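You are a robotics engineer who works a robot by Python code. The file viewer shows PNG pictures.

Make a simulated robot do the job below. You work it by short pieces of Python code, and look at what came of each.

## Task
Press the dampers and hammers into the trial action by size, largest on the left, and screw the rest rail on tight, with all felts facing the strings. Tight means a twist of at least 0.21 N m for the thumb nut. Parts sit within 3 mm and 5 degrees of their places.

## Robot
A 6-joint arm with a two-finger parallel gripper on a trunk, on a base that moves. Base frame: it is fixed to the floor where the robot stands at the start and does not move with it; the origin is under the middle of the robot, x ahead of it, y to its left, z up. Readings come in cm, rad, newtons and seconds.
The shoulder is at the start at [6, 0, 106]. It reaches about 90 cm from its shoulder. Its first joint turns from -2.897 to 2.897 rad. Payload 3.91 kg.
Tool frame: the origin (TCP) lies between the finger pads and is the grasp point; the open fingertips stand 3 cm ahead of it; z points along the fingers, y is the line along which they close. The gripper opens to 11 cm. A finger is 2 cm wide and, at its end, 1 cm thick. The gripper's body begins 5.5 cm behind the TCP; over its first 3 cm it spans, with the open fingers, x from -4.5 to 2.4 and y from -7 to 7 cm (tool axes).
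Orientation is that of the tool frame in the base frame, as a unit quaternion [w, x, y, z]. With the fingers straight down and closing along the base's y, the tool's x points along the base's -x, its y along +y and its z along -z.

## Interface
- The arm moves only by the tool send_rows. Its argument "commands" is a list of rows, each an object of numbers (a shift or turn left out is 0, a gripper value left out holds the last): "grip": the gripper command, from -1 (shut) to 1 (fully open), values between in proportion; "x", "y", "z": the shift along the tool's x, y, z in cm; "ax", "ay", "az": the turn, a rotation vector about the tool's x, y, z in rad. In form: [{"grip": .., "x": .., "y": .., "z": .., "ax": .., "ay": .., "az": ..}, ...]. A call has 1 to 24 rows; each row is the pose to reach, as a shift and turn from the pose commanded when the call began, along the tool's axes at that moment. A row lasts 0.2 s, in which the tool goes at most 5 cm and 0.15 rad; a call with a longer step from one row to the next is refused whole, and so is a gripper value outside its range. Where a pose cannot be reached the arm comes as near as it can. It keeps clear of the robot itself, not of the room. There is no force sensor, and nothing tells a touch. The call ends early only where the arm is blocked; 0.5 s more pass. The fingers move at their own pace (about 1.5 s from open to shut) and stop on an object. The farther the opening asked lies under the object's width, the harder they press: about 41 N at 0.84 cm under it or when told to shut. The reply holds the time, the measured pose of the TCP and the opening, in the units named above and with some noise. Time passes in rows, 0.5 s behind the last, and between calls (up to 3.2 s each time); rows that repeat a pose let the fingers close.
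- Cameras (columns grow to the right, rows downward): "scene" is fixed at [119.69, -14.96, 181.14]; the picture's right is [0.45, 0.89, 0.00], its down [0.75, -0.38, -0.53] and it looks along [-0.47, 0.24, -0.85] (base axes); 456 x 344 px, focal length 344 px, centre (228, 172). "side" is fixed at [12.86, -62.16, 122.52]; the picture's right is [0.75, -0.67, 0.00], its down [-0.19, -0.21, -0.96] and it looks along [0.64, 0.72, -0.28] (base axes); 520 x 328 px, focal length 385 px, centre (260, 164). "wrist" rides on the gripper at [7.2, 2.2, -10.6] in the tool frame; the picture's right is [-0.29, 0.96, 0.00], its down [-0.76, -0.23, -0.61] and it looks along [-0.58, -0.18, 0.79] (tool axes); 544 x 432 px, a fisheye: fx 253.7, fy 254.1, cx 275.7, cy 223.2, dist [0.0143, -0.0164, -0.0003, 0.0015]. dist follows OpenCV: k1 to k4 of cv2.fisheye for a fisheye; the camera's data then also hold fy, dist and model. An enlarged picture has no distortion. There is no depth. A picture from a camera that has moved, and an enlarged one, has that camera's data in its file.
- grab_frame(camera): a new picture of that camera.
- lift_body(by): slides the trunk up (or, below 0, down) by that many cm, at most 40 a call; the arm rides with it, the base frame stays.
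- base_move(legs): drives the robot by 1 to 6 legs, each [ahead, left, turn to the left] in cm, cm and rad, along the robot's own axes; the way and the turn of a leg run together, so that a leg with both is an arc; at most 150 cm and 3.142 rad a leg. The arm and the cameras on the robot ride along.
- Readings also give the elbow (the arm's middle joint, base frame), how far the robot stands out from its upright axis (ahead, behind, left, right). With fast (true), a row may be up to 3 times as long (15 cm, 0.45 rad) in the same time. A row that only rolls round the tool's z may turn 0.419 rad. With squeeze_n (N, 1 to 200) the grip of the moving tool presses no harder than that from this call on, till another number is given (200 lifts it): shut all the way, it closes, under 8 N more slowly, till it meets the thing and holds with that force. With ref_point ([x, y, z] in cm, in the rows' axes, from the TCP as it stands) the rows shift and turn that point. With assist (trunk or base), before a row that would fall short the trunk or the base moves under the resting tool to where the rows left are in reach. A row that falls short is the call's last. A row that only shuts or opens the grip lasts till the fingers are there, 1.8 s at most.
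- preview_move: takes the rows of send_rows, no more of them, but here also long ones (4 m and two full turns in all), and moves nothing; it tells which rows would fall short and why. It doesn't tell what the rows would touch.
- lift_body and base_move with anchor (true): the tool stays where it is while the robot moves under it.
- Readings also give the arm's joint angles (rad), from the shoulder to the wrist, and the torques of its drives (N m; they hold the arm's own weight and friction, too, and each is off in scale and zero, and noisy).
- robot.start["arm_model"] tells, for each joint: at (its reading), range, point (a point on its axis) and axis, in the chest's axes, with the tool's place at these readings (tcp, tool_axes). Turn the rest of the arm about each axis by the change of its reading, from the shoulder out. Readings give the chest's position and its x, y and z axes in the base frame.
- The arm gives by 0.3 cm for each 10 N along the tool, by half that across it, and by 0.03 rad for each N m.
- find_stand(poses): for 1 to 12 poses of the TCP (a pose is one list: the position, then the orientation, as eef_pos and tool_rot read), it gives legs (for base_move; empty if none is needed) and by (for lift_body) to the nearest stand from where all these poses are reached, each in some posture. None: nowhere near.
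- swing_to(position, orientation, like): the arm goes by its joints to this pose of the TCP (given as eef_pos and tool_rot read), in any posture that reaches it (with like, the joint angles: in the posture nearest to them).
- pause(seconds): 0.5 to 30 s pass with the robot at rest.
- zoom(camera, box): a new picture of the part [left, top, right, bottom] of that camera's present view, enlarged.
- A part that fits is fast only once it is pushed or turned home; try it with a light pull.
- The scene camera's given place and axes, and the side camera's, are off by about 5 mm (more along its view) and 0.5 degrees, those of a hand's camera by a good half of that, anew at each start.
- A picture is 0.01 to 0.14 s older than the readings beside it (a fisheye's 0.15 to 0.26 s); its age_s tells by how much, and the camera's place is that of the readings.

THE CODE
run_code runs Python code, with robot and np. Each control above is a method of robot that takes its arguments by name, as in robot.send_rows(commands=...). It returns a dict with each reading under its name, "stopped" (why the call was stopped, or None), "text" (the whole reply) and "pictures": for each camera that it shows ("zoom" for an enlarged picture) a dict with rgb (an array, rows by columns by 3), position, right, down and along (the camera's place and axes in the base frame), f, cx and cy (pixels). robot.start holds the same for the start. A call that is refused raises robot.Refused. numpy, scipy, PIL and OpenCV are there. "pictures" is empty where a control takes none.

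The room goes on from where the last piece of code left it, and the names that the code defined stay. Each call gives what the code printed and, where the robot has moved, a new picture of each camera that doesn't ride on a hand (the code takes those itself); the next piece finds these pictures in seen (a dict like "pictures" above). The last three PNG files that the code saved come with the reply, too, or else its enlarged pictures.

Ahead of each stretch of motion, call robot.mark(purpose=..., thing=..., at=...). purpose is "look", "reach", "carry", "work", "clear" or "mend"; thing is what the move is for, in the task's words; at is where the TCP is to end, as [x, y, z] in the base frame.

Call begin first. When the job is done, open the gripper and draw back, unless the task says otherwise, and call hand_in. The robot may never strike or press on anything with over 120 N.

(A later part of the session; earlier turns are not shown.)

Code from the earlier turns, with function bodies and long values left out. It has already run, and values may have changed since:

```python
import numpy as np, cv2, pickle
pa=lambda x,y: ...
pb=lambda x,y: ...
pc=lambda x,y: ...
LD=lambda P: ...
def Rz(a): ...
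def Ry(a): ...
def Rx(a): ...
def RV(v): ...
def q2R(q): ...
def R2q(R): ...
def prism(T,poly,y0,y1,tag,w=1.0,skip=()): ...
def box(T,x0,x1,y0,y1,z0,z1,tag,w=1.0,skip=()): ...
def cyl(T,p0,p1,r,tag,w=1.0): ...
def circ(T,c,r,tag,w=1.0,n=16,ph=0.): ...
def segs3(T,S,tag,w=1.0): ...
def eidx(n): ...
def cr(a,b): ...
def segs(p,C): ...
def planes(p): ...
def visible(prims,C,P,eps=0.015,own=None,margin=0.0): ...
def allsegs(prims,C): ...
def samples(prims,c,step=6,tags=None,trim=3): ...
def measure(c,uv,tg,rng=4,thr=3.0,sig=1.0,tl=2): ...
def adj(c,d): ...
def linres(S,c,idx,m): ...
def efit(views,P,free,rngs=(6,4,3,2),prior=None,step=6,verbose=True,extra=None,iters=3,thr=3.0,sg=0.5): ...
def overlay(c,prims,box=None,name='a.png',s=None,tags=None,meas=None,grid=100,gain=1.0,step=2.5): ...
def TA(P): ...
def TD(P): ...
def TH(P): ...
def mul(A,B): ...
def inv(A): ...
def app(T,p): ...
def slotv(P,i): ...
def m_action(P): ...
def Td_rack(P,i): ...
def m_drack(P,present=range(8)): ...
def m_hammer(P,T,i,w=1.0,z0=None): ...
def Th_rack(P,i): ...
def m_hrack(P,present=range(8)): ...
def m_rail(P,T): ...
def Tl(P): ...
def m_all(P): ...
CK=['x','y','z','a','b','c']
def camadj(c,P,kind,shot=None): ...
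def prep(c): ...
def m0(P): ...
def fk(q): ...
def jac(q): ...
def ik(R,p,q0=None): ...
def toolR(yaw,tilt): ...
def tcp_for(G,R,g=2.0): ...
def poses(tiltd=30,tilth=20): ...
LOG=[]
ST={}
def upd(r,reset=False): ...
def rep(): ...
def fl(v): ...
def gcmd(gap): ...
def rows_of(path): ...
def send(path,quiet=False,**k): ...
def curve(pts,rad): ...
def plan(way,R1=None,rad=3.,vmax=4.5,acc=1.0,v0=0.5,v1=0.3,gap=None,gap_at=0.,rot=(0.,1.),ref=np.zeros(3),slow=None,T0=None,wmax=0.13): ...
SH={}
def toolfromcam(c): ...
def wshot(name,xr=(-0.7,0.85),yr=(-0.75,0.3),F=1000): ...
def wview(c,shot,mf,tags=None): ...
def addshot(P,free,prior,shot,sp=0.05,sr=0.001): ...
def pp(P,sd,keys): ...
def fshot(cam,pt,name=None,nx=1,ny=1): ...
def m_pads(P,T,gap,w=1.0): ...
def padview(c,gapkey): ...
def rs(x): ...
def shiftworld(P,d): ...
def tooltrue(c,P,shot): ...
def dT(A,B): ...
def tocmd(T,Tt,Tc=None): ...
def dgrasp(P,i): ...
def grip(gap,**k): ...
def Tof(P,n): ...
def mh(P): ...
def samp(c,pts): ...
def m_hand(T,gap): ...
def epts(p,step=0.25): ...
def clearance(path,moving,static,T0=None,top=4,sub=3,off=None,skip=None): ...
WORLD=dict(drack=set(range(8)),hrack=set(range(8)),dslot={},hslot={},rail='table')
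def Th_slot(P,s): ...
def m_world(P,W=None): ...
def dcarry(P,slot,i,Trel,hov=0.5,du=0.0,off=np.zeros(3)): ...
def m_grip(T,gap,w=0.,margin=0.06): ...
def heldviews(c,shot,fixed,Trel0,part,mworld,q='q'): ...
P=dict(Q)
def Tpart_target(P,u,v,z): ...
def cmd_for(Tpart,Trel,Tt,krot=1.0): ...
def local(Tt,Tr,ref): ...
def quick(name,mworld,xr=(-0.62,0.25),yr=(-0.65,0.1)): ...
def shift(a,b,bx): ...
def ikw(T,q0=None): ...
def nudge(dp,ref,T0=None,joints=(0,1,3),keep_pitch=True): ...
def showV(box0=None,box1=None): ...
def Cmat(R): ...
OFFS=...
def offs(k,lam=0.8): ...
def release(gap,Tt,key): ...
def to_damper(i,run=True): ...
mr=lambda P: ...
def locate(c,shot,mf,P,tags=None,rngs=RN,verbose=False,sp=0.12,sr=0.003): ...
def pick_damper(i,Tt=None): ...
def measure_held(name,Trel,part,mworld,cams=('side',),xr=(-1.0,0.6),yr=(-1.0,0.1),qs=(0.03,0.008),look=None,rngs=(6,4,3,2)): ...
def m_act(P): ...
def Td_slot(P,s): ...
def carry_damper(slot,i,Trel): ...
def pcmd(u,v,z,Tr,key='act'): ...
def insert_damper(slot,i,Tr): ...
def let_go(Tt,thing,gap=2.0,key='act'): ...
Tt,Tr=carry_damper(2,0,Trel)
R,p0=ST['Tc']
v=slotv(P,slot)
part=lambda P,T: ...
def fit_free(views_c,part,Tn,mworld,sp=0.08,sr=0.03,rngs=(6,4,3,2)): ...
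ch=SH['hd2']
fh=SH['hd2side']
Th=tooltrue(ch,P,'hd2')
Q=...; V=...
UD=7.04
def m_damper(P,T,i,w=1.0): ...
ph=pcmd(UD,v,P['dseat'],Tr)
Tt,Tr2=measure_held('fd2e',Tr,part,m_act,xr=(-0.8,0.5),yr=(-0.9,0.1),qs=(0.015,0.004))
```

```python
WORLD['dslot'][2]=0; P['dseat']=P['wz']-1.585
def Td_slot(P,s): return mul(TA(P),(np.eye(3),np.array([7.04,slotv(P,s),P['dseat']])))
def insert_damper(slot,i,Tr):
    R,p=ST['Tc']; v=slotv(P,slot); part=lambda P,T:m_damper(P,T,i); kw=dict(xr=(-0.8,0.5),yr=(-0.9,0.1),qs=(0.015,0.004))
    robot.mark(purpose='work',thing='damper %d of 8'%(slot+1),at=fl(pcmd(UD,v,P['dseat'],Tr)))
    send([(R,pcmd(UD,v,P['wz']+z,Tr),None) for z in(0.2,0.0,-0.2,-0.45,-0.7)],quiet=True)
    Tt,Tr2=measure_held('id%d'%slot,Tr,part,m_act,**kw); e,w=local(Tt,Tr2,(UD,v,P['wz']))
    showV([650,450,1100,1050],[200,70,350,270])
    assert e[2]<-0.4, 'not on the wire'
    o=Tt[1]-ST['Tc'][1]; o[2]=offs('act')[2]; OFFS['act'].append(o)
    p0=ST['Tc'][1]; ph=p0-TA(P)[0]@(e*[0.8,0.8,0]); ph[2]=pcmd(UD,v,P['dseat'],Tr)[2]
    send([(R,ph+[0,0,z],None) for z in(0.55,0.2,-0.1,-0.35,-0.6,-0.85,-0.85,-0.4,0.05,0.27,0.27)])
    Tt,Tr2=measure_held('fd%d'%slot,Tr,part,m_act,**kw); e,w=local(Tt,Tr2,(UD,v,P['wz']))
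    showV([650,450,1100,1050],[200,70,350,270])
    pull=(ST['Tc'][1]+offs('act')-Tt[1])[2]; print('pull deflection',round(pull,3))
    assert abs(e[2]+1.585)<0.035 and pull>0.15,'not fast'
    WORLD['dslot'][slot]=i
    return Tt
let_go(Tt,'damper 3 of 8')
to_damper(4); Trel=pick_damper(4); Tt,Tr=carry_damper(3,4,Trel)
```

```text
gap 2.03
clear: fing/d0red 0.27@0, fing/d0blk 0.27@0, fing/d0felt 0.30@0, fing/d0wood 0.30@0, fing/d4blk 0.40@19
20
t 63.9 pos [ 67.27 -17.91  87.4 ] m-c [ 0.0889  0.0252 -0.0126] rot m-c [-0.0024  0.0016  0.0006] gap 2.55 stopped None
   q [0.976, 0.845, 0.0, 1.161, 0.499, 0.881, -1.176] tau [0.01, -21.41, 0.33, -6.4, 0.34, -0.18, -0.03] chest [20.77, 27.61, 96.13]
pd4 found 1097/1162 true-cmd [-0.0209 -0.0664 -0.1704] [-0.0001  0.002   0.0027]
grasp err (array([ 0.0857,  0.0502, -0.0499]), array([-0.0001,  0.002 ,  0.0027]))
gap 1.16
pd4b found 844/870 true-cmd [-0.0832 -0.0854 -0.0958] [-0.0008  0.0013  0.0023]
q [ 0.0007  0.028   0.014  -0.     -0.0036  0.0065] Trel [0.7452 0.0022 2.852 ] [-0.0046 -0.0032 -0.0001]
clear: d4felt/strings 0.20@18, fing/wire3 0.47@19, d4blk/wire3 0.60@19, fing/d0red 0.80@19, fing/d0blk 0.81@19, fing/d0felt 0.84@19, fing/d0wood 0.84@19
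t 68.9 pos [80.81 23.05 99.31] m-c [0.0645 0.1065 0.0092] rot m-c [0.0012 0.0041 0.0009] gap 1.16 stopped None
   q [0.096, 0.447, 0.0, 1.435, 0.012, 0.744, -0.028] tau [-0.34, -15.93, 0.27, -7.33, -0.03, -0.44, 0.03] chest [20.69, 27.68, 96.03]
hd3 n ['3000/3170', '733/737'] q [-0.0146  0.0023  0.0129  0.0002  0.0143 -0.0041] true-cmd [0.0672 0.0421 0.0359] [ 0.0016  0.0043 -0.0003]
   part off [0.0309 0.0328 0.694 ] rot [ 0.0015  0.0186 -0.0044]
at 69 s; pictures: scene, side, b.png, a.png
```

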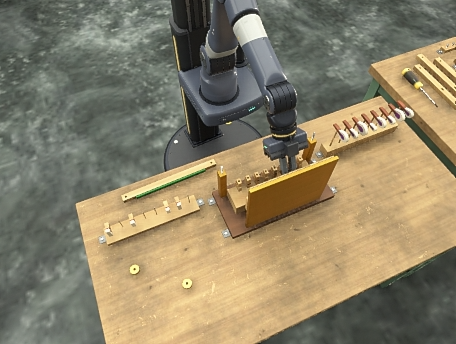

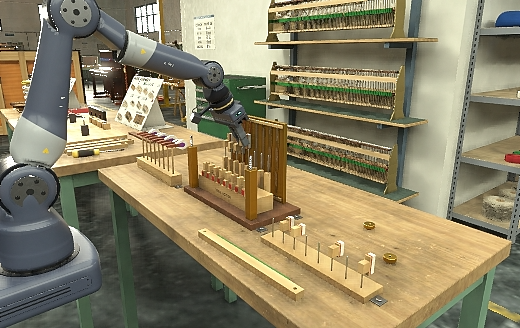

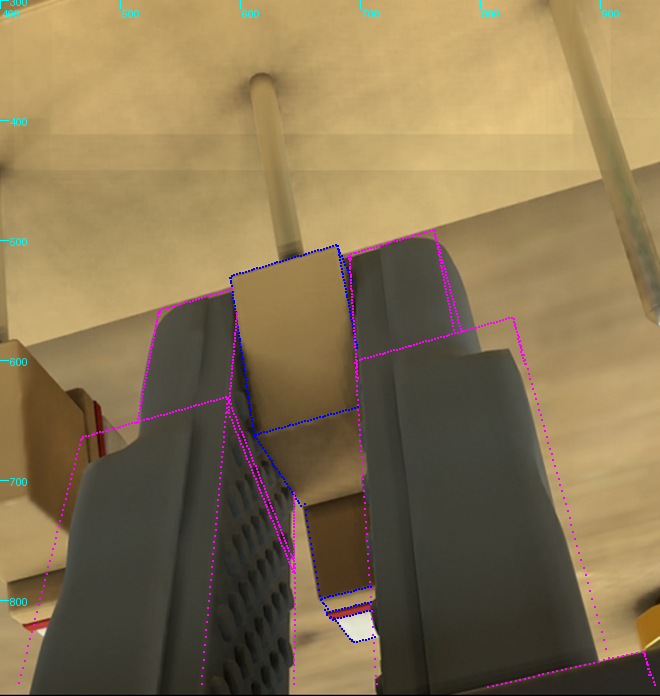

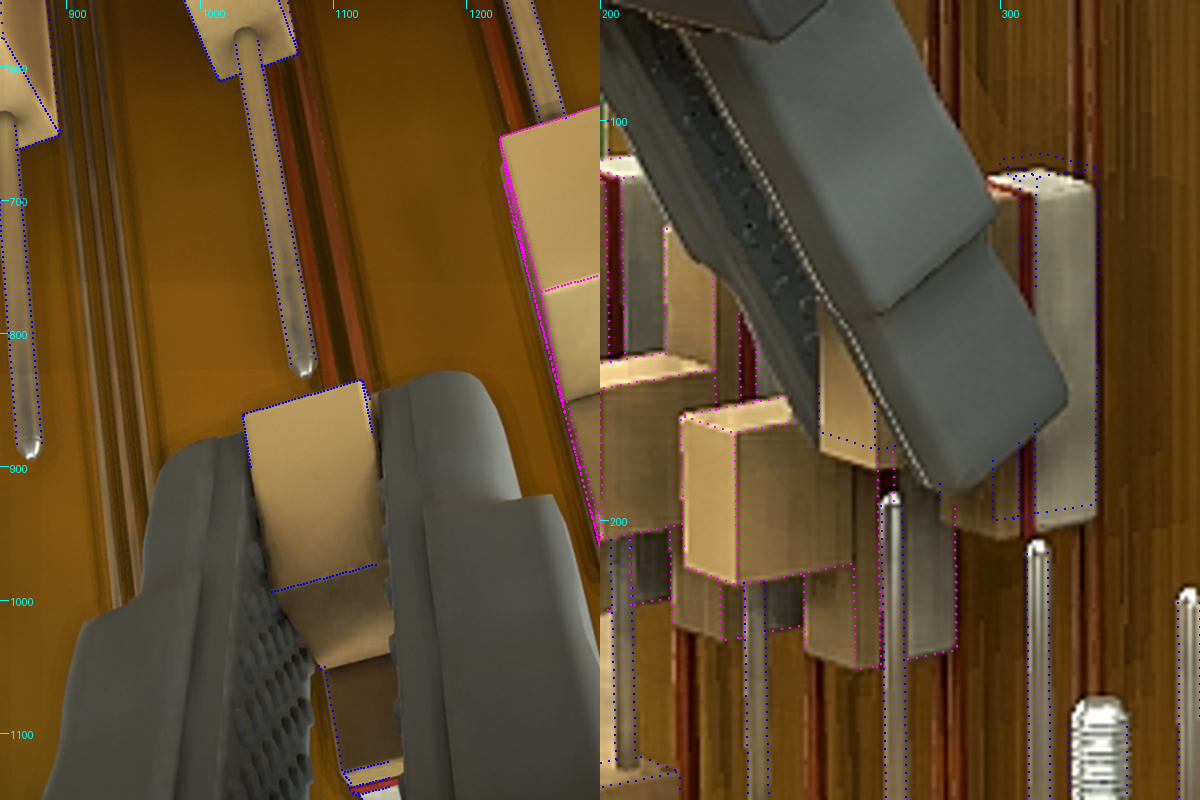

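```python
def heldviews(c,shot,fixed,Trel0,part,mworld,q='q'):
    Tn=toolfromcam(c); gap=c['gap']
    def mk(lag):
        def mw(P):
            Tt=tooltrue(c,P,shot); Tt=(Tt[0],Tt[1]+[0,0,P['lag']*lag]); return mworld(P)+part(P,mul(mul(Tt,Trel0),Tof(P,q)))+m_grip(Tt,gap)
        return mw
    V=[(lambda P:camadj(c,P,'wr',shot),mk(0),None)]; m1=mk(1)
    for f in fixed: V.append(((lambda f:(lambda P:camadj(f,P,f['kind'])))(f),m1,None))
    return V
def measure_held(name,Trel,part,mworld,cams=('side',),xr=(-1.0,0.6),yr=(-1.0,0.1),qs=(0.025,0.005),look=None,rngs=(5,4,3,2),reuse=False):
    pt=look if look is not None else ST['Tm'][1]+[0,0,-2]
    c=SH[name] if reuse else wshot(name,xr,yr,F=1100)
    fx=[SH[name+k] if reuse else fshot(k,pt,name+k) for k in cams]
    f0={}; pr={}; P['lag']=0.
    for k in CK: P['q'+k]=0.
    addshot(P,f0,pr,name,0.12,0.003)
    V=heldviews(c,name,fx,Trel,part,mworld)
    Q,sd,M=efit([wview(c,name,lambda P:mworld(P)+[dict(x,w=0) for x in part(P,mul(toolfromcam(c),Trel))])],P,f0,rngs=(24,16,10,6,3),verbose=False,prior=pr)
    if fx: Q,sd,M=efit(V[1:],Q,{'lag':0.3},rngs=(9,7,5),verbose=False,step=3)
    addshot(Q,f0,pr,'q',*qs); f0['lag']=0.15; pr['lag']=0.
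    Q,sd,M=efit(V,Q,f0,rngs=rngs,verbose=False,prior=pr,step=4)
    P.update({k:Q[k] for k in f0}); Tt=tooltrue(c,P,name); Tt=(Tt[0],Tt[1]+[0,0,P['lag']]); Tr=mul(Trel,Tof(P,'q'))
    print(name,'n',['%d/%d'%(len(m[0]),len(samples(v[1](P),v[0](P),4)[0])) for m,v in zip(M,V)],'lag %.3f'%P['lag'],'q',np.array([P['q'+k] for k in CK]),'true-cmd',*dT(Tt,ST['Tc']))
    ST['V']=V
    return Tt,Tr
Tt,Tr=measure_held('hd3',Trel,lambda P,T:m_damper(P,T,4),m_act,reuse=True); local(Tt,Tr,(UD,slotv(P,3),P['wz']))
OFFS['act'][-1]=Tt[1]-ST['Tc'][1]; print(offs('act'))
Tt=insert_damper(3,4,Tr)
```

```text
hd3 n ['2997/3170', '735/736'] lag -0.242 q [-0.0069  0.0039  0.0089  0.0014  0.0063 -0.0007] true-cmd [ 0.0663  0.0424 -0.2061] [ 0.0016  0.0042 -0.0002]
   part off [0.0378 0.0347 0.448 ] rot [ 0.0026  0.0106 -0.001 ]
[-0.0024  0.0256 -0.2002]
id3 n ['2421/2591', '875/881'] lag -0.136 q [-0.001   0.0018  0.0028 -0.0003  0.0003 -0.0004] true-cmd [-0.0367 -0.0008 -0.1663] [0.0021 0.0022 0.0003]
   part off [-0.0401 -0.0211 -0.665 ] rot [ 0.003   0.0089 -0.0008]
t 72.6 pos [80.8  23.08 97.4 ] m-c [ 0.0046  0.1329 -0.1286] rot m-c [0.0031 0.004  0.0014] gap 1.16 stopped None
   q [0.098, 0.468, 0.0, 1.461, 0.016, 0.696, -0.031] tau [0.39, -15.58, 0.22, -7.73, -0.37, -0.52, 0.02] chest [20.69, 27.69, 96.02]
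fd3 n ['2451/2629', '973/979'] lag 0.201 q [ 0.0114 -0.0002 -0.001   0.0003  0.0021 -0.0009] true-cmd [-0.0358  0.003  -0.2641] [0.0028 0.0004 0.0002]
   part off [ 0.0099 -0.     -1.3804] rot [ 0.0044  0.009  -0.0014]
pull deflection 0.064
Traceback (most recent call last):
  File "code53", line 29, in <module>
    Tt=insert_damper(3,4,Tr)
  File "code52", line 17, in insert_damper
    assert abs(e[2]+1.585)<0.035 and pull>0.15,'not fast'
           ^^^^^^^^^^^^^^^^^^^^^^^^^^^^^^^^^^^
AssertionError: not fast
at 73 s; pictures: scene, side, a.png
```

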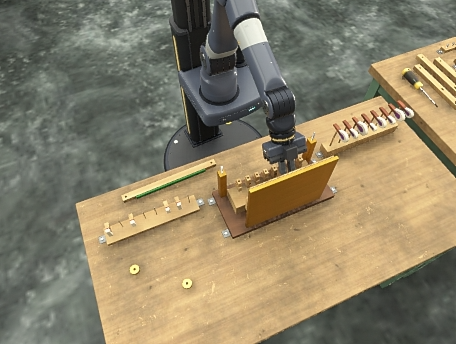

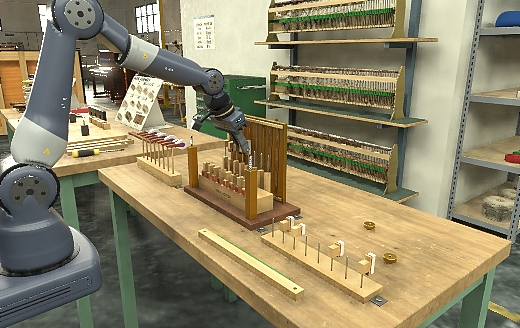

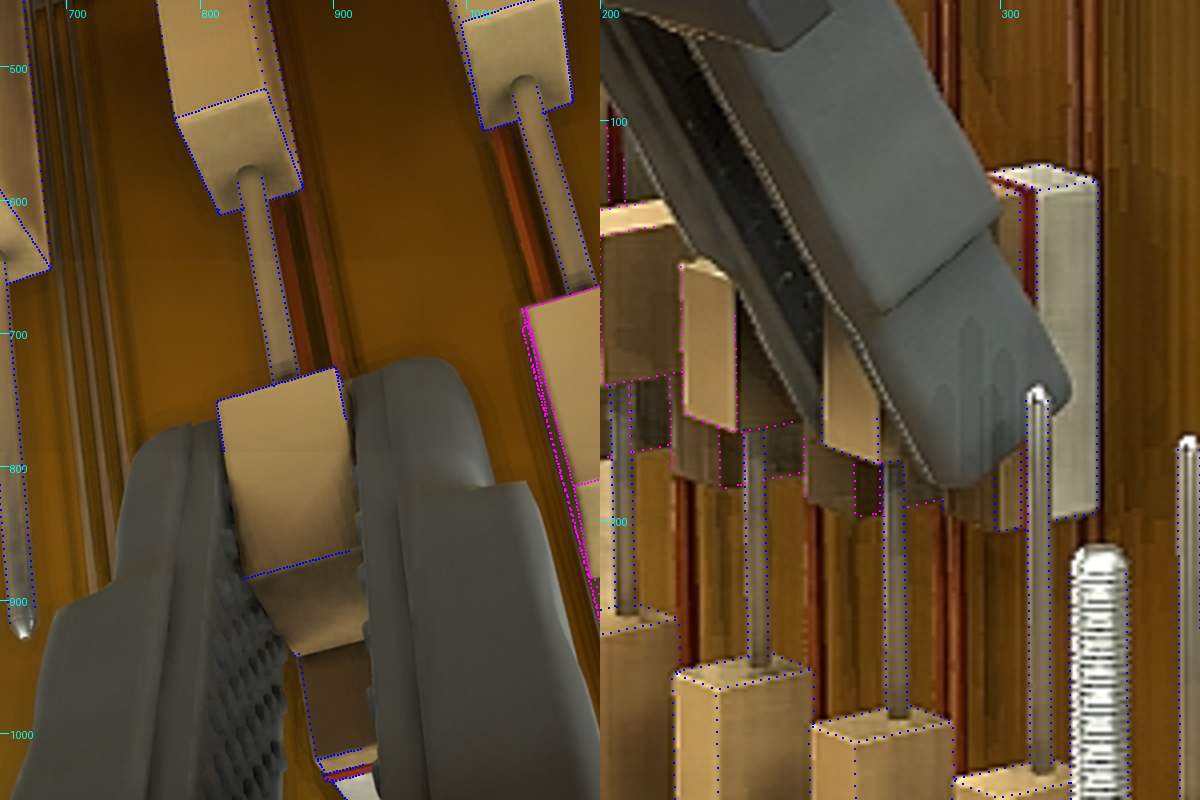

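```python
PRESS=(-0.15,-0.35,-0.5,-0.5,-0.5,-0.55,-0.7,-0.8,-0.8,-0.35,0.05,0.25,0.25,0.25)
def press_damper(slot,i,Tr,ph,pre=(0.55,0.2)):
    R,_=ST['Tc']; v=slotv(P,slot); part=lambda P,T:m_damper(P,T,i); kw=dict(xr=(-0.8,0.5),yr=(-0.9,0.1),qs=(0.015,0.004))
    send([(R,ph+[0,0,z],None) for z in tuple(pre)+PRESS])
    Tt,Tr2=measure_held('fd%d'%slot,Tr,part,m_act,**kw); e,w=local(Tt,Tr2,(UD,v,P['wz']))
    showV([650,450,1100,1050],[200,70,350,270])
    pull=(ST['Tc'][1]+offs('act')-Tt[1])[2]; print('pull deflection',round(pull,3))
    assert abs(e[2]+1.585)<0.035 and pull>0.15,'not fast'
    WORLD['dslot'][slot]=i
    return Tt
def insert_damper(slot,i,Tr):
    R,p=ST['Tc']; v=slotv(P,slot); part=lambda P,T:m_damper(P,T,i); kw=dict(xr=(-0.8,0.5),yr=(-0.9,0.1),qs=(0.015,0.004))
    robot.mark(purpose='work',thing='damper %d of 8'%(slot+1),at=fl(pcmd(UD,v,P['dseat'],Tr)))
    send([(R,pcmd(UD,v,P['wz']+z,Tr),None) for z in(0.2,0.0,-0.2,-0.45,-0.7)],quiet=True)
    Tt,Tr2=measure_held('id%d'%slot,Tr,part,m_act,**kw); e,w=local(Tt,Tr2,(UD,v,P['wz']))
    showV([650,450,1100,1050],[200,70,350,270])
    assert e[2]<-0.4, 'not on the wire'
    o=Tt[1]-ST['Tc'][1]; o[2]=offs('act')[2]; OFFS['act'].append(o)
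    p0=ST['Tc'][1]; ph=p0-TA(P)[0]@(e*[0.8,0.8,0]); ph[2]=pcmd(UD,v,P['dseat'],Tr)[2]
    return press_damper(slot,i,Tr,ph)
ph=ST['Tc'][1]-[0,0,0.27]
robot.mark(purpose='mend',thing='damper 4 of 8',at=fl(ph))
Tt=press_damper(3,4,Tr,ph,pre=(0.05,))
```

```text
t 76.3 pos [80.89 22.97 97.44] m-c [ 0.0946  0.0229 -0.0686] rot m-c [-0.0008  0.0022  0.0004] gap 1.16 stopped None
   q [0.096, 0.464, 0.0, 1.466, 0.014, 0.693, -0.03] tau [-0.39, -16.49, -0.07, -6.93, -0.28, -0.15, 0.09] chest [20.7, 27.68, 96.03]
fd3 n ['2441/2634', '956/960'] lag 0.079 q [ 0.0005  0.001   0.0042 -0.0001  0.0015 -0.0003] true-cmd [-0.0737 -0.0194 -0.2585] [ 0.0018  0.0044 -0.    ]
   part off [-0.0485 -0.0274 -1.3925] rot [ 0.0028  0.0123 -0.001 ]
pull deflection 0.058
Traceback (most recent call last):
  File "code54", line 24, in <module>
    Tt=press_damper(3,4,Tr,ph,pre=(0.05,))
  File "code54", line 9, in press_damper
    assert abs(e[2]+1.585)<0.035 and pull>0.15,'not fast'
           ^^^^^^^^^^^^^^^^^^^^^^^^^^^^^^^^^^^
AssertionError: not fast
at 76 s; pictures: scene, side, a.png
```

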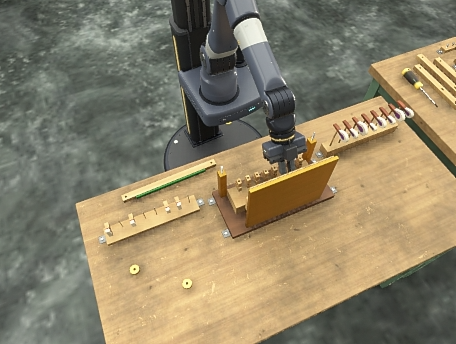

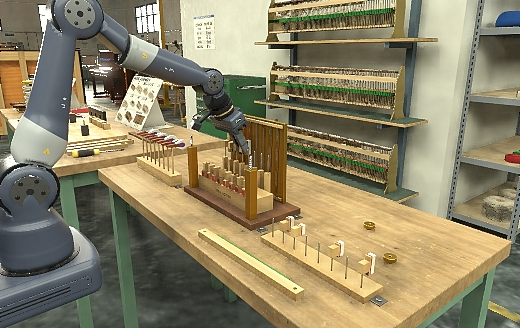

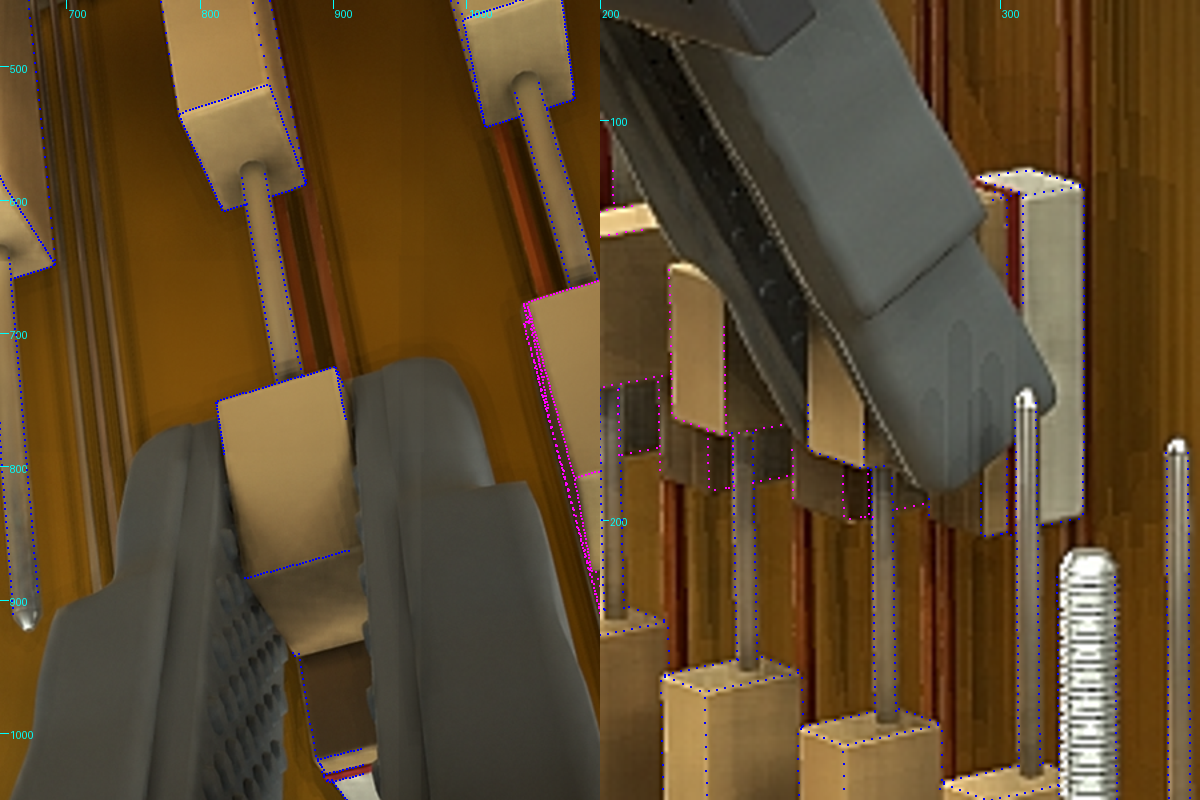

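```python
slot,i=3,4; R,_=ST['Tc']; v=slotv(P,slot); part=lambda P,T:m_damper(P,T,i); kw=dict(xr=(-0.8,0.5),yr=(-0.9,0.1),qs=(0.015,0.004))
ph=ph+[0.03,0.02,0]
send([(R,ph+[0,0,z],None) for z in(0.5,0.65,0.35,0.1,-0.15,-0.35,-0.5,-0.7,-0.85,-0.85)])
Tt,Tr2=measure_held('fd3b',Tr,part,m_act,**kw); e,w=local(Tt,Tr2,(UD,v,P['wz']))
showV([650,450,1100,1050],[200,70,350,270])
```

```text
t 78.4 pos [80.74 22.94 97.24] m-c [-0.0854 -0.0271  0.8314] rot m-c [ 0.0027 -0.0081  0.0014] gap 1.16 stopped None
   q [0.098, 0.468, 0.0, 1.473, 0.017, 0.672, -0.033] tau [0.61, -6.72, 0.41, -0.27, -0.41, 1.0, 0.07] chest [20.65, 27.61, 96.0]
fd3b n ['2404/2625', '986/996'] lag -0.006 q [-0.0015  0.003   0.0076  0.      0.0004 -0.0006] true-cmd [-0.0979 -0.0169  0.6311] [ 0.0019 -0.0066  0.0009]
   part off [-0.0149  0.0005 -1.5911] rot [ 0.0038  0.0002 -0.0003]
at 78 s; pictures: scene, side, a.png
```

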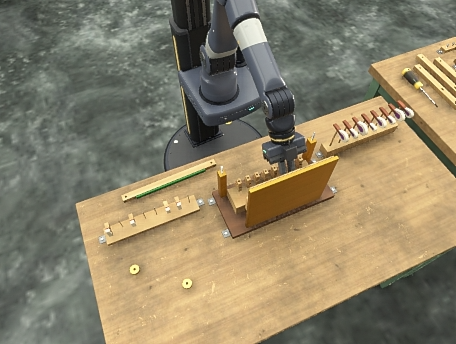

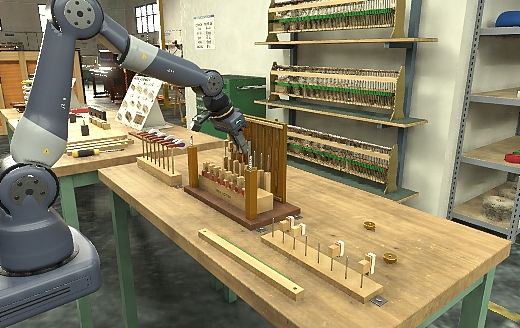

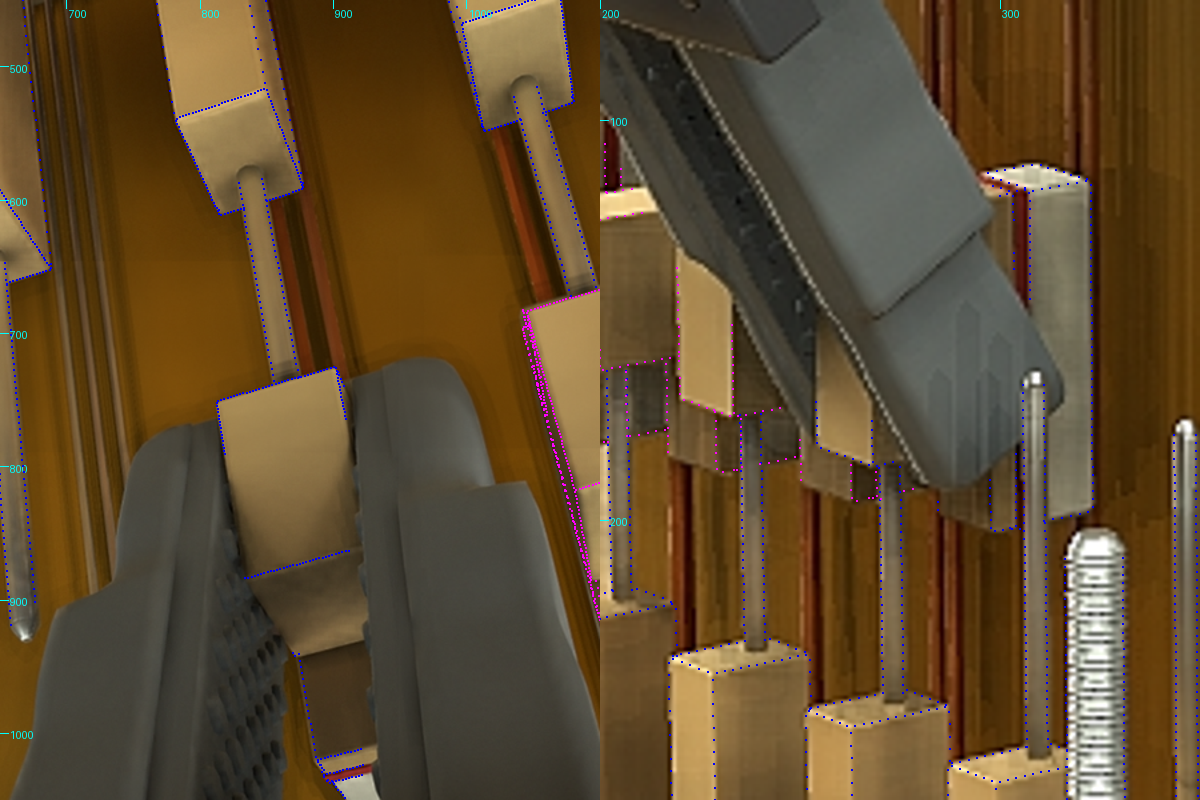

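```python
def check_seated(slot,i,name=None,ref=None):
    name=name or 'cs%d'%slot
    c=wshot(name,(-0.8,0.5),(-0.9,0.1),F=1100); f=fshot('side',app(Td_slot(P,slot),(1,0,1)),name+'side')
    W=dict(WORLD['dslot']); W.pop(slot,None)
    def mo(P):
        o=m_action(P)
        for s,j in W.items(): o+=m_damper(P,Td_slot(P,s),j,w=0)
        return o
    Tt=locate(c,name,lambda P:mo(P)+m_damper(P,Td_slot(P,slot),i,w=0),P)
    Q,V=fit_free([lambda P:camadj(c,P,'wr',name),lambda P:camadj(f,P,'sd')],lambda P,T:m_damper(P,T,i),Td_slot(P,slot),lambda P:mo(P)+m_grip(Tt,c['gap']),rngs=(9,6,4,3,2))
    P.update({'z'+k:Q['z'+k] for k in CK}); ST['V']=V; showV([650,450,1100,1050],[180,50,350,270])
    return np.array([Q['z'+k] for k in CK]),Tt
def ease_open(Tt,thing,gap=2.0,key='act'):
    R,p=ST['Tc']; pn=Tt[1]-offs(key)
    robot.mark(purpose='clear',thing=thing,at=fl(pn-5*R[:,2]))
    send([(R,(p+pn)/2,None),(R,pn-[0,0,0.05],None),(R,pn-[0,0,0.05],gap)],quiet=True); print('gap',ST['gap']); assert ST['gap']>gap-0.25
ease_open(Tt,'damper 4 of 8')
z,Tt=check_seated(3,4)
```

```text
gap 2.05
cs3 found 1943/2066 true-cmd [-0.0958 -0.0921 -0.3126] [-0.0006  0.0047  0.0018]
    [ 0.0168 -0.001  -0.013   0.0021 -0.005   0.0004] sd [0.008 0.002 0.004 0.001 0.002 0.001] [286, 44]
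at 79 s; pictures: scene, side, a.png
```

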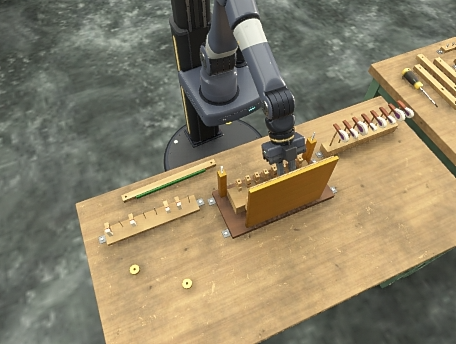

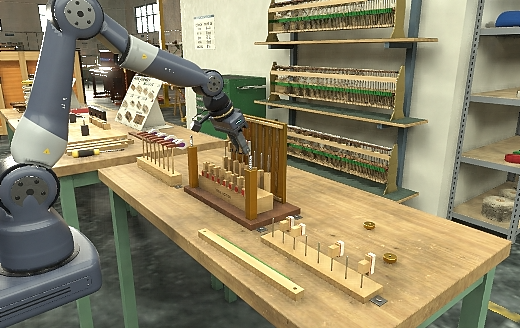

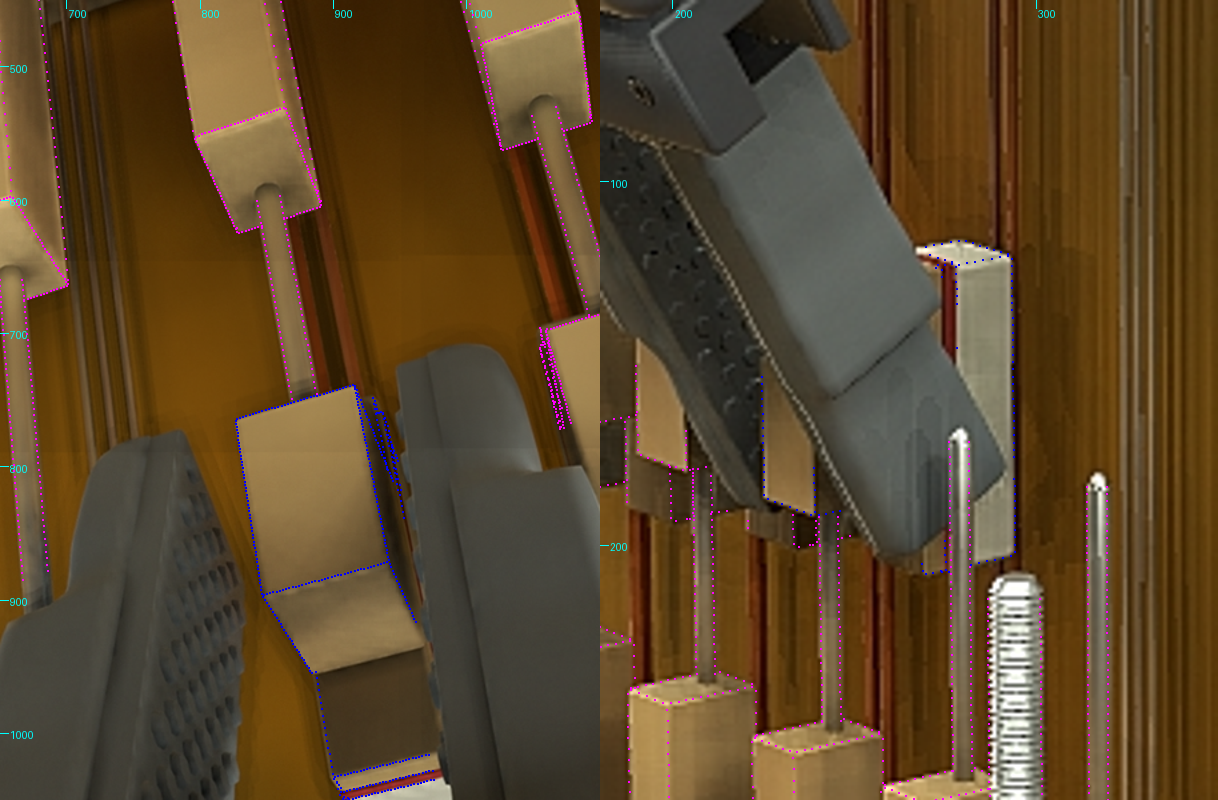

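```python
WORLD['dslot'][3]=4
def insert_damper(slot,i,Tr):
    R,p=ST['Tc']; v=slotv(P,slot); part=lambda P,T:m_damper(P,T,i); kw=dict(xr=(-0.8,0.5),yr=(-0.9,0.1),qs=(0.015,0.004)); th='damper %d of 8'%(slot+1)
    robot.mark(purpose='work',thing=th,at=fl(pcmd(UD,v,P['dseat'],Tr)))
    send([(R,pcmd(UD,v,P['wz']+z,Tr),None) for z in(0.2,0.0,-0.2,-0.45,-0.7)],quiet=True)
    Tt,Tr2=measure_held('id%d'%slot,Tr,part,m_act,**kw); e,w=local(Tt,Tr2,(UD,v,P['wz']))
    showV([650,450,1100,1050],[200,70,350,270])
    assert e[2]<-0.4, 'not on the wire'
    o=Tt[1]-ST['Tc'][1]; o[2]=offs('act')[2]; OFFS['act'].append(o)
    p0=ST['Tc'][1]; ph=p0-TA(P)[0]@(e*[0.8,0.8,0]); ph[2]=pcmd(UD,v,P['dseat'],Tr)[2]
    send([(R,ph+[0,0,z],None) for z in(0.55,0.2,-0.1,-0.35,-0.55,-0.72,-0.85,-0.85)])
    Tt,Tr2=measure_held('fd%d'%slot,Tr,part,m_act,**kw); e,w=local(Tt,Tr2,(UD,v,P['wz']))
    showV([650,450,1100,1050],[200,70,350,270])
    assert abs(e[2]+1.59)<0.025,'depth'
    ease_open(Tt,th); z,Tt=check_seated(slot,i)
    assert abs(z[4])<0.017 and abs(z[2])<0.05,'leans'
    WORLD['dslot'][slot]=i
def do_damper(slot,i):
    to_damper(i); Trel=pick_damper(i); Tt,Tr=carry_damper(slot,i,Trel); ST['Tr']=Tr
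    e=local(Tt,Tr,(UD,slotv(P,slot),P['wz']))[0]
    if np.hypot(*e[:2])>0.12: OFFS['act'].append(OFFS['act'][-1])
    assert np.hypot(*e[:2])<0.25
    insert_damper(slot,i,Tr)
do_damper(4,7)
```

```text
clear: fing/d4red 0.27@0, fing/d4blk 0.27@0, fing/d4felt 0.30@0, fing/d4wood 0.30@0, fing/d7blk 0.40@20
22
t 84.8 pos [ 66.4  -28.88  87.4 ] m-c [-0.0564 -0.1504 -0.0252] rot m-c [-0.0036 -0.0046  0.0045] gap 2.56 stopped None
   q [1.084, 1.093, 0.0, 0.688, 0.459, 1.127, -1.166] tau [-0.54, -25.57, 0.19, -7.05, 0.2, -0.18, 0.08] chest [20.79, 27.49, 96.07]
pd7 found 768/839 true-cmd [-0.2305 -0.2424 -0.2761] [-0.0027 -0.0007  0.0021]
grasp err (array([-0.1456, -0.1385, -0.143 ]), array([-0.0027, -0.0007,  0.0021]))
gap 1.16
pd7b found 506/550 true-cmd [-0.183  -0.2098 -0.166 ] [-0.0015 -0.0006  0.0032]
q [-0.0256 -0.0188  0.0217 -0.0083  0.0028  0.0054] Trel [ 0.7276 -0.0005  2.788 ] [ 0.0027  0.004  -0.0017]
clear: d7felt/strings 0.20@19, fing/wire4 0.48@20, d7blk/wire4 0.60@20, fing/d4blk 0.81@19, fing/d4red 0.81@20, fing/d4felt 0.84@20, fing/d4wood 0.84@19
t 91.1 pos [80.62 19.91 99.  ] m-c [ 0.0876 -0.023  -0.2328] rot m-c [ 0.003   0.0031 -0.0032] gap 1.16 stopped None
   q [0.166, 0.447, 0.0, 1.442, 0.073, 0.73, -0.131] tau [0.29, -15.35, 0.28, -7.66, -0.06, -0.41, 0.01] chest [20.8, 27.5, 96.08]
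hd4 n ['2863/2964', '890/899'] lag -0.008 q [ 0.0164 -0.0032 -0.0059  0.0008  0.0009  0.0001] true-cmd [-0.0754  0.0597 -0.3772] [ 0.0007  0.0018 -0.003 ]
   part off [-0.0866  0.0316  0.2657] rot [ 0.0014  0.0027 -0.0029]
   part off [-0.0866  0.0316  0.2657] rot [ 0.0014  0.0027 -0.0029]
id4 n ['2194/2302', '993/1009'] lag -0.131 q [-0.002   0.0045  0.0049  0.0007  0.0015 -0.0002] true-cmd [-0.0134 -0.0165 -0.2502] [ 0.0028  0.0032 -0.0029]
   part off [ 0.002  -0.0347 -0.7097] rot [ 0.0041  0.0058 -0.003 ]
t 94.1 pos [80.6  20.05 97.09] m-c [0.0395 0.0955 0.6983] rot m-c [ 0.0002 -0.0089 -0.0017] gap 1.16 stopped None
   q [0.168, 0.471, 0.0, 1.475, 0.084, 0.665, -0.143] tau [2.29, -6.72, 0.29, -0.23, -0.81, 1.09, 0.01] chest [20.53, 27.68, 95.98]
fd4 n ['2245/2332', '1098/1110'] lag -0.001 q [0.0046 0.0038 0.0052 0.0007 0.0018 0.    ] true-cmd [-0.0387  0.0021  0.605 ] [ 0.0005 -0.0039 -0.0018]
   part off [ 0.0008  0.0049 -1.5834] rot [ 0.0022 -0.0013 -0.0016]
gap 2.04
cs4 found 1781/1836 true-cmd [-0.1317 -0.1593 -0.3002] [ 0.0006 -0.0029 -0.0016]
    [ 0.0088  0.0001 -0.0056  0.0023 -0.003   0.0017] sd [0.008 0.002 0.004 0.001 0.002 0.002] [247, 37]
at 95 s; pictures: scene, side, b.png, a.png
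```

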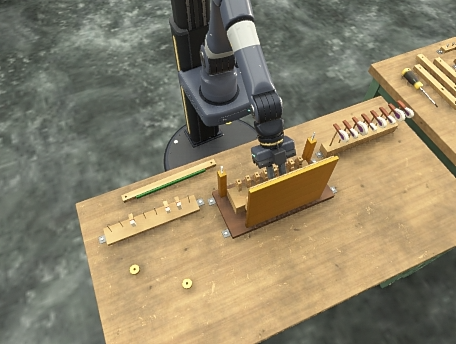

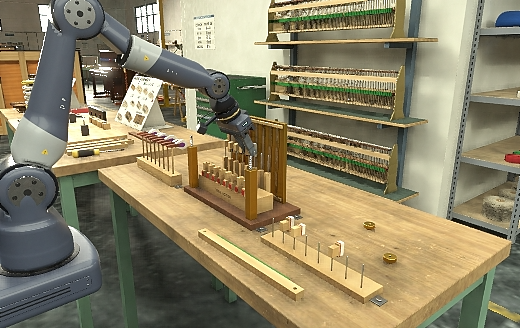

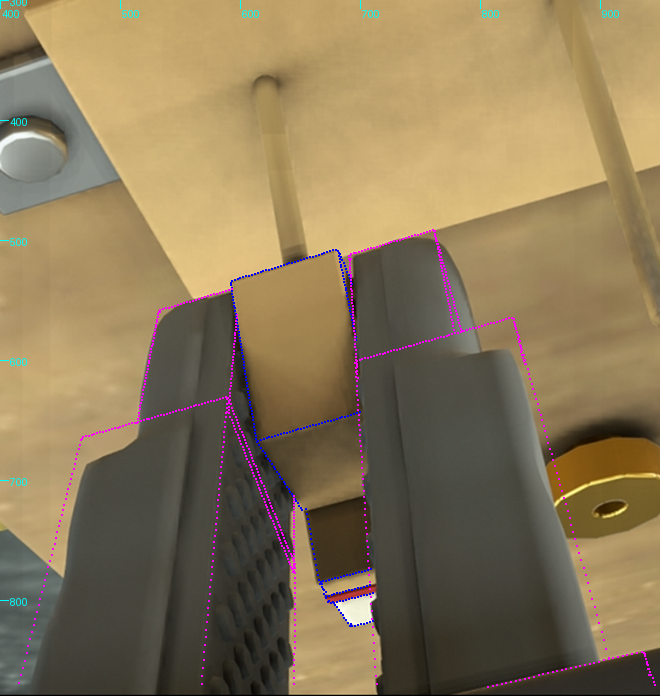

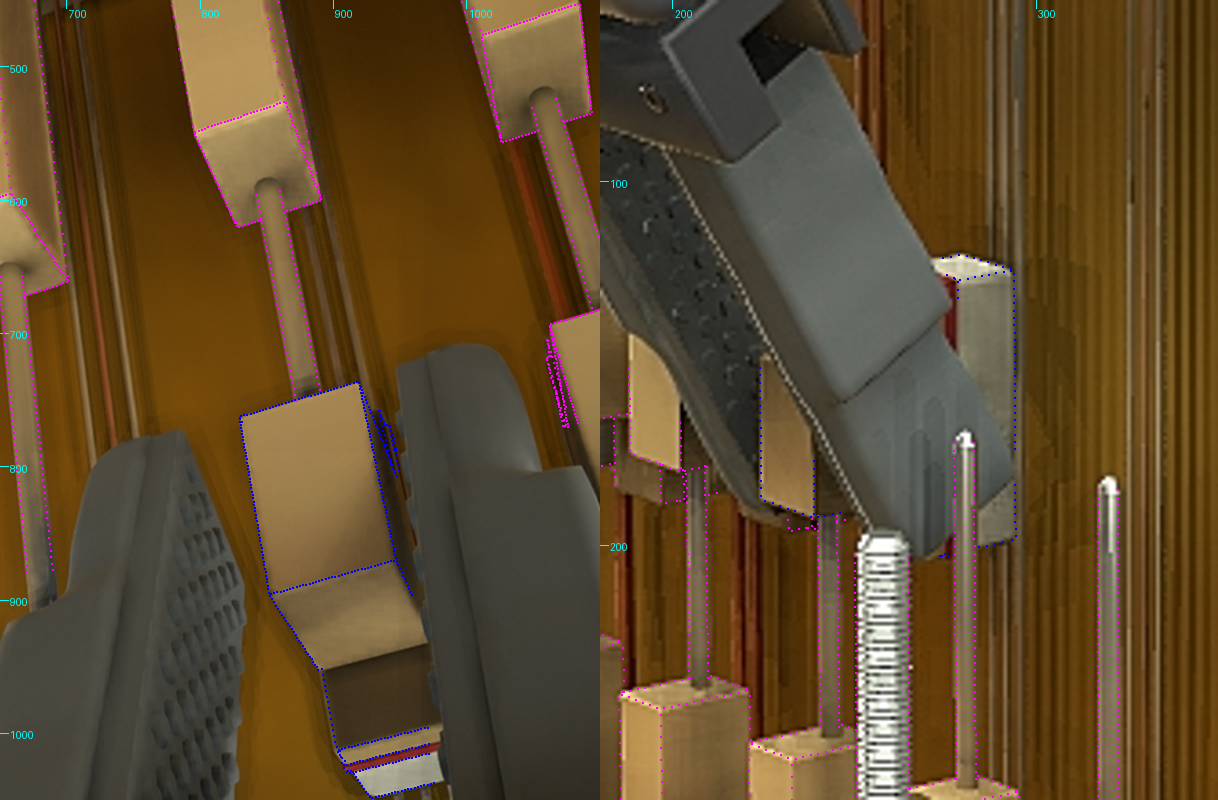

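```python
OFFS['rack']=[np.array([-0.06,-0.06,-0.17])]
do_damper(5,1)
```

```text
clear: fing/d7blk 0.33@0, fing/d7red 0.33@0, fing/d7felt 0.36@0, fing/d7wood 0.36@1, fing/d1red 0.41@15
17
t 98.9 pos [67.73 -7.36 87.54] m-c [-0.1076 -0.1499  0.0779] rot m-c [0.0034 0.0014 0.002 ] gap 2.54 stopped None
   q [0.834, 0.665, 0.0, 1.484, 0.531, 0.702, -1.124] tau [-0.24, -18.89, -0.01, -5.66, 0.22, -0.14, 0.03] chest [20.69, 27.49, 95.97]
pd1 found 729/752 true-cmd [-0.0068 -0.1248 -0.1454] [0.0042 0.0035 0.0044]
grasp err (array([ 0.0532, -0.0648,  0.0246]), array([0.0042, 0.0035, 0.0044]))
gap 1.16
pd1b found 499/509 true-cmd [ 0.0138 -0.0989 -0.1283] [0.0054 0.0031 0.0046]
q [-0.0023 -0.0231  0.0269 -0.0006 -0.0125  0.0077] Trel [ 0.7885 -0.0057  2.8322] [ 0.0029 -0.0156 -0.0041]
clear: d1felt/strings 0.20@15, fing/wire5 0.47@15, d1blk/wire5 0.60@15, fing/d7blk 0.80@15, fing/d7red 0.81@15, fing/d7felt 0.84@15, fing/d7wood 0.84@15
t 103.1 pos [80.51 16.7  99.36] m-c [ 0.0761 -0.2384  0.0064] rot m-c [0.0006 0.0046 0.0007] gap 1.16 stopped None
   q [0.237, 0.468, 0.0, 1.398, 0.119, 0.78, -0.225] tau [-0.68, -16.74, 0.05, -7.36, 0.01, -0.49, -0.03] chest [20.72, 27.54, 95.97]
hd5 n ['2348/2435', '845/850'] lag -0.264 q [ 0.0029  0.0001  0.0068  0.0016  0.0078 -0.0015] true-cmd [-0.0158 -0.1928 -0.2616] [0.0005 0.0055 0.0015]
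   part off [-0.023  -0.2095  0.4297] rot [ 0.0017  0.0133 -0.0001]
   part off [-0.023  -0.2095  0.4297] rot [ 0.0017  0.0133 -0.0001]
id5 n ['1907/2039', '976/982'] lag -0.128 q [-0.0053  0.0033  0.0056  0.0007  0.0015  0.0001] true-cmd [-0.0353 -0.0891 -0.2377] [0.0009 0.004  0.0018]
   part off [-0.0307 -0.0237 -0.6879] rot [0.0029 0.0134 0.0004]
t 106.1 pos [80.5  17.02 97.23] m-c [ 0.0156 -0.0128  0.7595] rot m-c [-0.0016 -0.0055  0.0002] gap 1.16 stopped None
   q [0.234, 0.489, 0.0, 1.438, 0.127, 0.712, -0.234] tau [0.63, -7.81, -0.05, -1.46, -0.65, 0.8, 0.04] chest [20.79, 27.54, 96.12]
fd5 n ['1947/2063', '1043/1061'] lag -0.007 q [-0.0089  0.0037  0.0098  0.0003  0.0039 -0.0008] true-cmd [-0.0572 -0.08    0.5885] [-0.0002 -0.004   0.0016]
   part off [-0.0093  0.0016 -1.587 ] rot [ 0.002   0.0077 -0.0008]
gap 2.03
cs5 found 1559/1602 true-cmd [-0.0912 -0.1147 -0.2957] [-0.0003 -0.0022  0.0013]
    [ 0.0183  0.002  -0.012   0.0055 -0.0019  0.0045] sd [0.008 0.002 0.005 0.002 0.002 0.001] [315, 33]
at 107 s; pictures: scene, side, b.png, a.png
```

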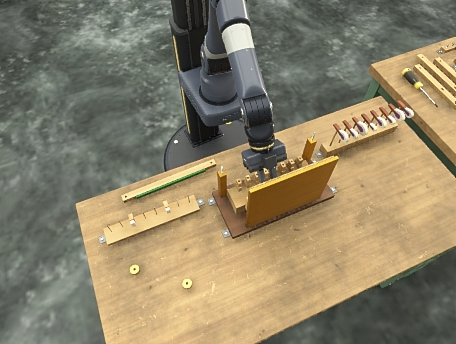

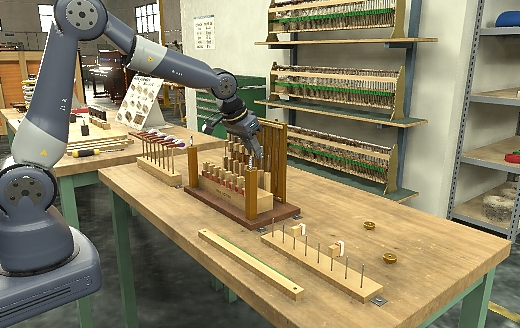

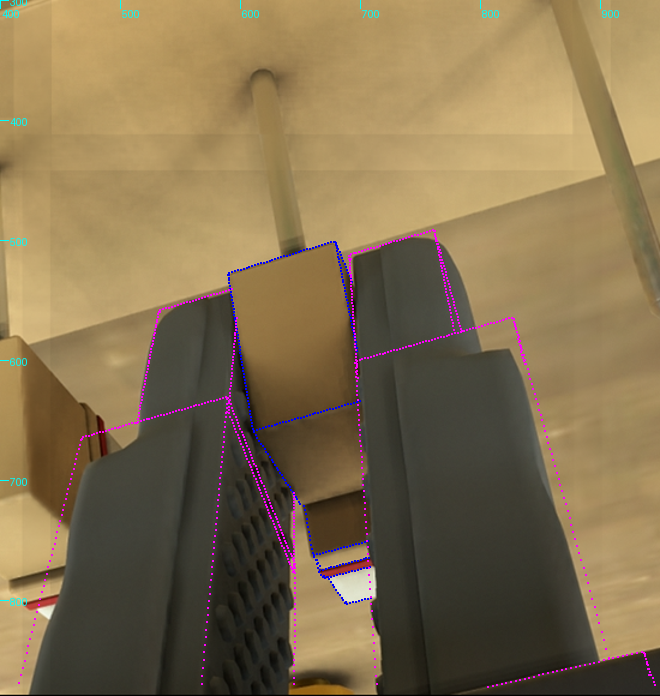

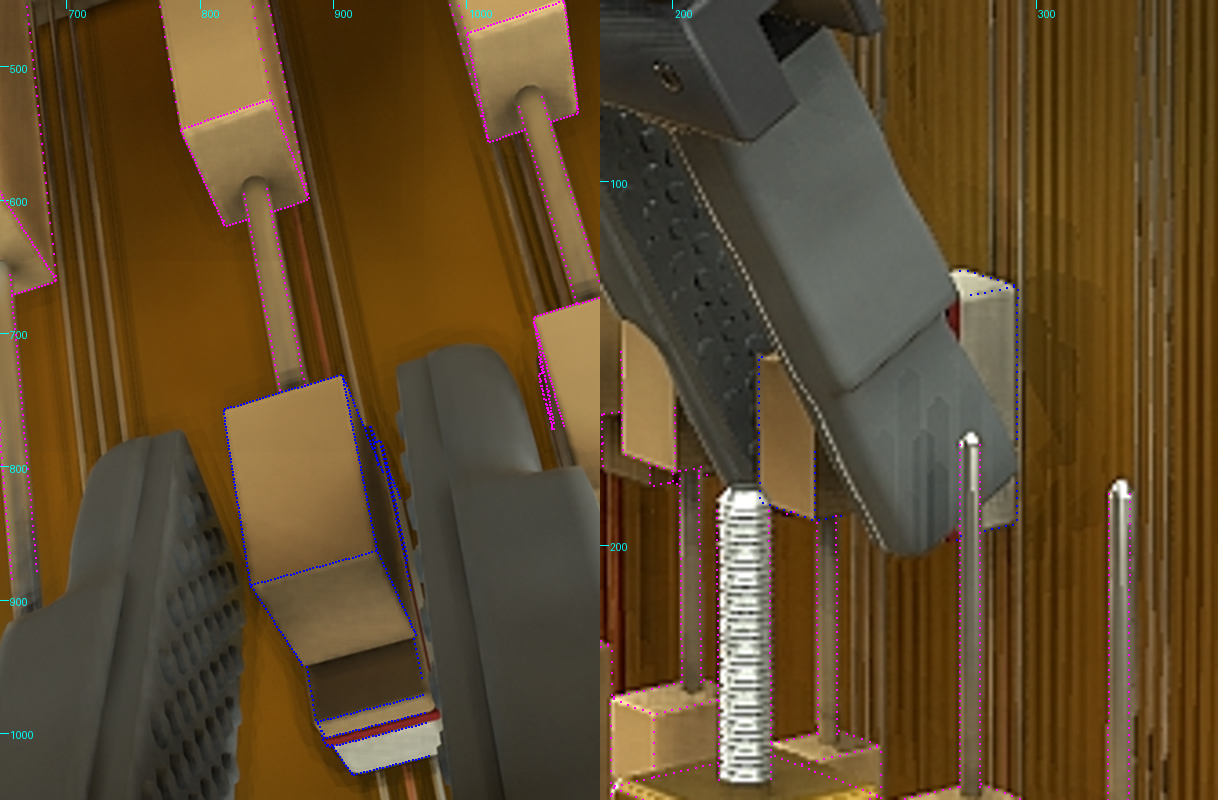

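```python
OFFS['rack']=[np.array([-0.1,-0.15,-0.17])]
do_damper(6,5)
```

```text
clear: fing/d1blk 0.31@0, fing/d1red 0.31@0, fing/d1felt 0.34@0, fing/d1wood 0.35@0, fing/d5blk 0.41@16
19
t 111.9 pos [ 66.92 -21.54  87.22] m-c [-0.0202 -0.0443 -0.2421] rot m-c [ 0.0009 -0.0004  0.0035] gap 2.54 stopped None
   q [1.016, 0.918, 0.0, 1.026, 0.487, 0.953, -1.18] tau [-0.78, -23.26, 0.24, -6.7, 0.3, -0.19, 0.03] chest [20.8, 27.42, 96.01]
pd5 found 761/773 true-cmd [-0.0843 -0.1971 -0.2771] [0.0008 0.0002 0.0016]
grasp err (array([ 0.0157, -0.0471, -0.1071]), array([0.0008, 0.0002, 0.0016]))
gap 1.14
pd5b found 504/512 true-cmd [-0.1302 -0.1452 -0.2502] [ 0.0012 -0.0008  0.0015]
q [-0.0059  0.005   0.0007 -0.001  -0.0018  0.0006] Trel [0.6645 0.0003 2.7926] [-0.0006 -0.0004  0.0004]
clear: d5felt/strings 0.20@17, fing/wire6 0.47@17, d5blk/wire6 0.60@17, fing/d1red 0.81@17, fing/d1blk 0.81@17, fing/d1felt 0.84@17, fing/d1wood 0.85@17
t 116.7 pos [80.19 14.05 99.18] m-c [ 0.0815  0.0036 -0.0752] rot m-c [-0.0012  0.0013  0.0029] gap 1.14 stopped None
   q [0.295, 0.471, 0.0, 1.403, 0.159, 0.761, -0.314] tau [-1.02, -16.04, 0.26, -7.24, 0.02, -0.49, 0.04] chest [20.81, 27.63, 96.0]
hd6 n ['1889/1975', '851/858'] lag -0.111 q [ 0.016  -0.0038 -0.0029 -0.0004  0.0043 -0.0012] true-cmd [-0.0202  0.0358 -0.2437] [-0.0022  0.0011  0.0031]
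   part off [-0.0207  0.0944  0.4496] rot [-0.0026  0.0052  0.0018]
   part off [-0.0207  0.0944  0.4496] rot [-0.0026  0.0052  0.0018]
id6 n ['1538/1602', '972/979'] lag -0.039 q [-0.0118  0.0045  0.0086  0.0003  0.0001  0.    ] true-cmd [ 0.0213 -0.015  -0.2607] [-0.0024  0.0006  0.0029]
   part off [ 0.0285  0.0331 -0.7061] rot [-0.0026  0.0048  0.0017]
t 119.9 pos [80.16 14.   97.11] m-c [ 0.0623 -0.0035  0.7375] rot m-c [ 0.0004 -0.0114  0.0034] gap 1.14 stopped None
   q [0.3, 0.494, 0.0, 1.442, 0.18, 0.693, -0.339] tau [0.4, -8.17, 0.07, -0.34, -0.59, 1.16, 0.0] chest [20.73, 27.58, 96.13]
fd6 n ['1576/1642', '1025/1036'] lag -0.005 q [-0.004   0.0061  0.0092  0.0014  0.0008 -0.0009] true-cmd [-0.0138 -0.0287  0.5813] [-0.0017 -0.0089  0.0033]
   part off [ 0.0053 -0.0034 -1.5906] rot [-0.     -0.0039  0.0012]
gap 2.05
cs6 found 1274/1306 true-cmd [-0.163  -0.0309 -0.1432] [0.0028 0.0014 0.0028]
    [ 0.0116  0.0034 -0.0026  0.0081  0.0006  0.0064] sd [0.008 0.002 0.005 0.002 0.002 0.001] [321, 30]
at 121 s; pictures: scene, side, b.png, a.png
```

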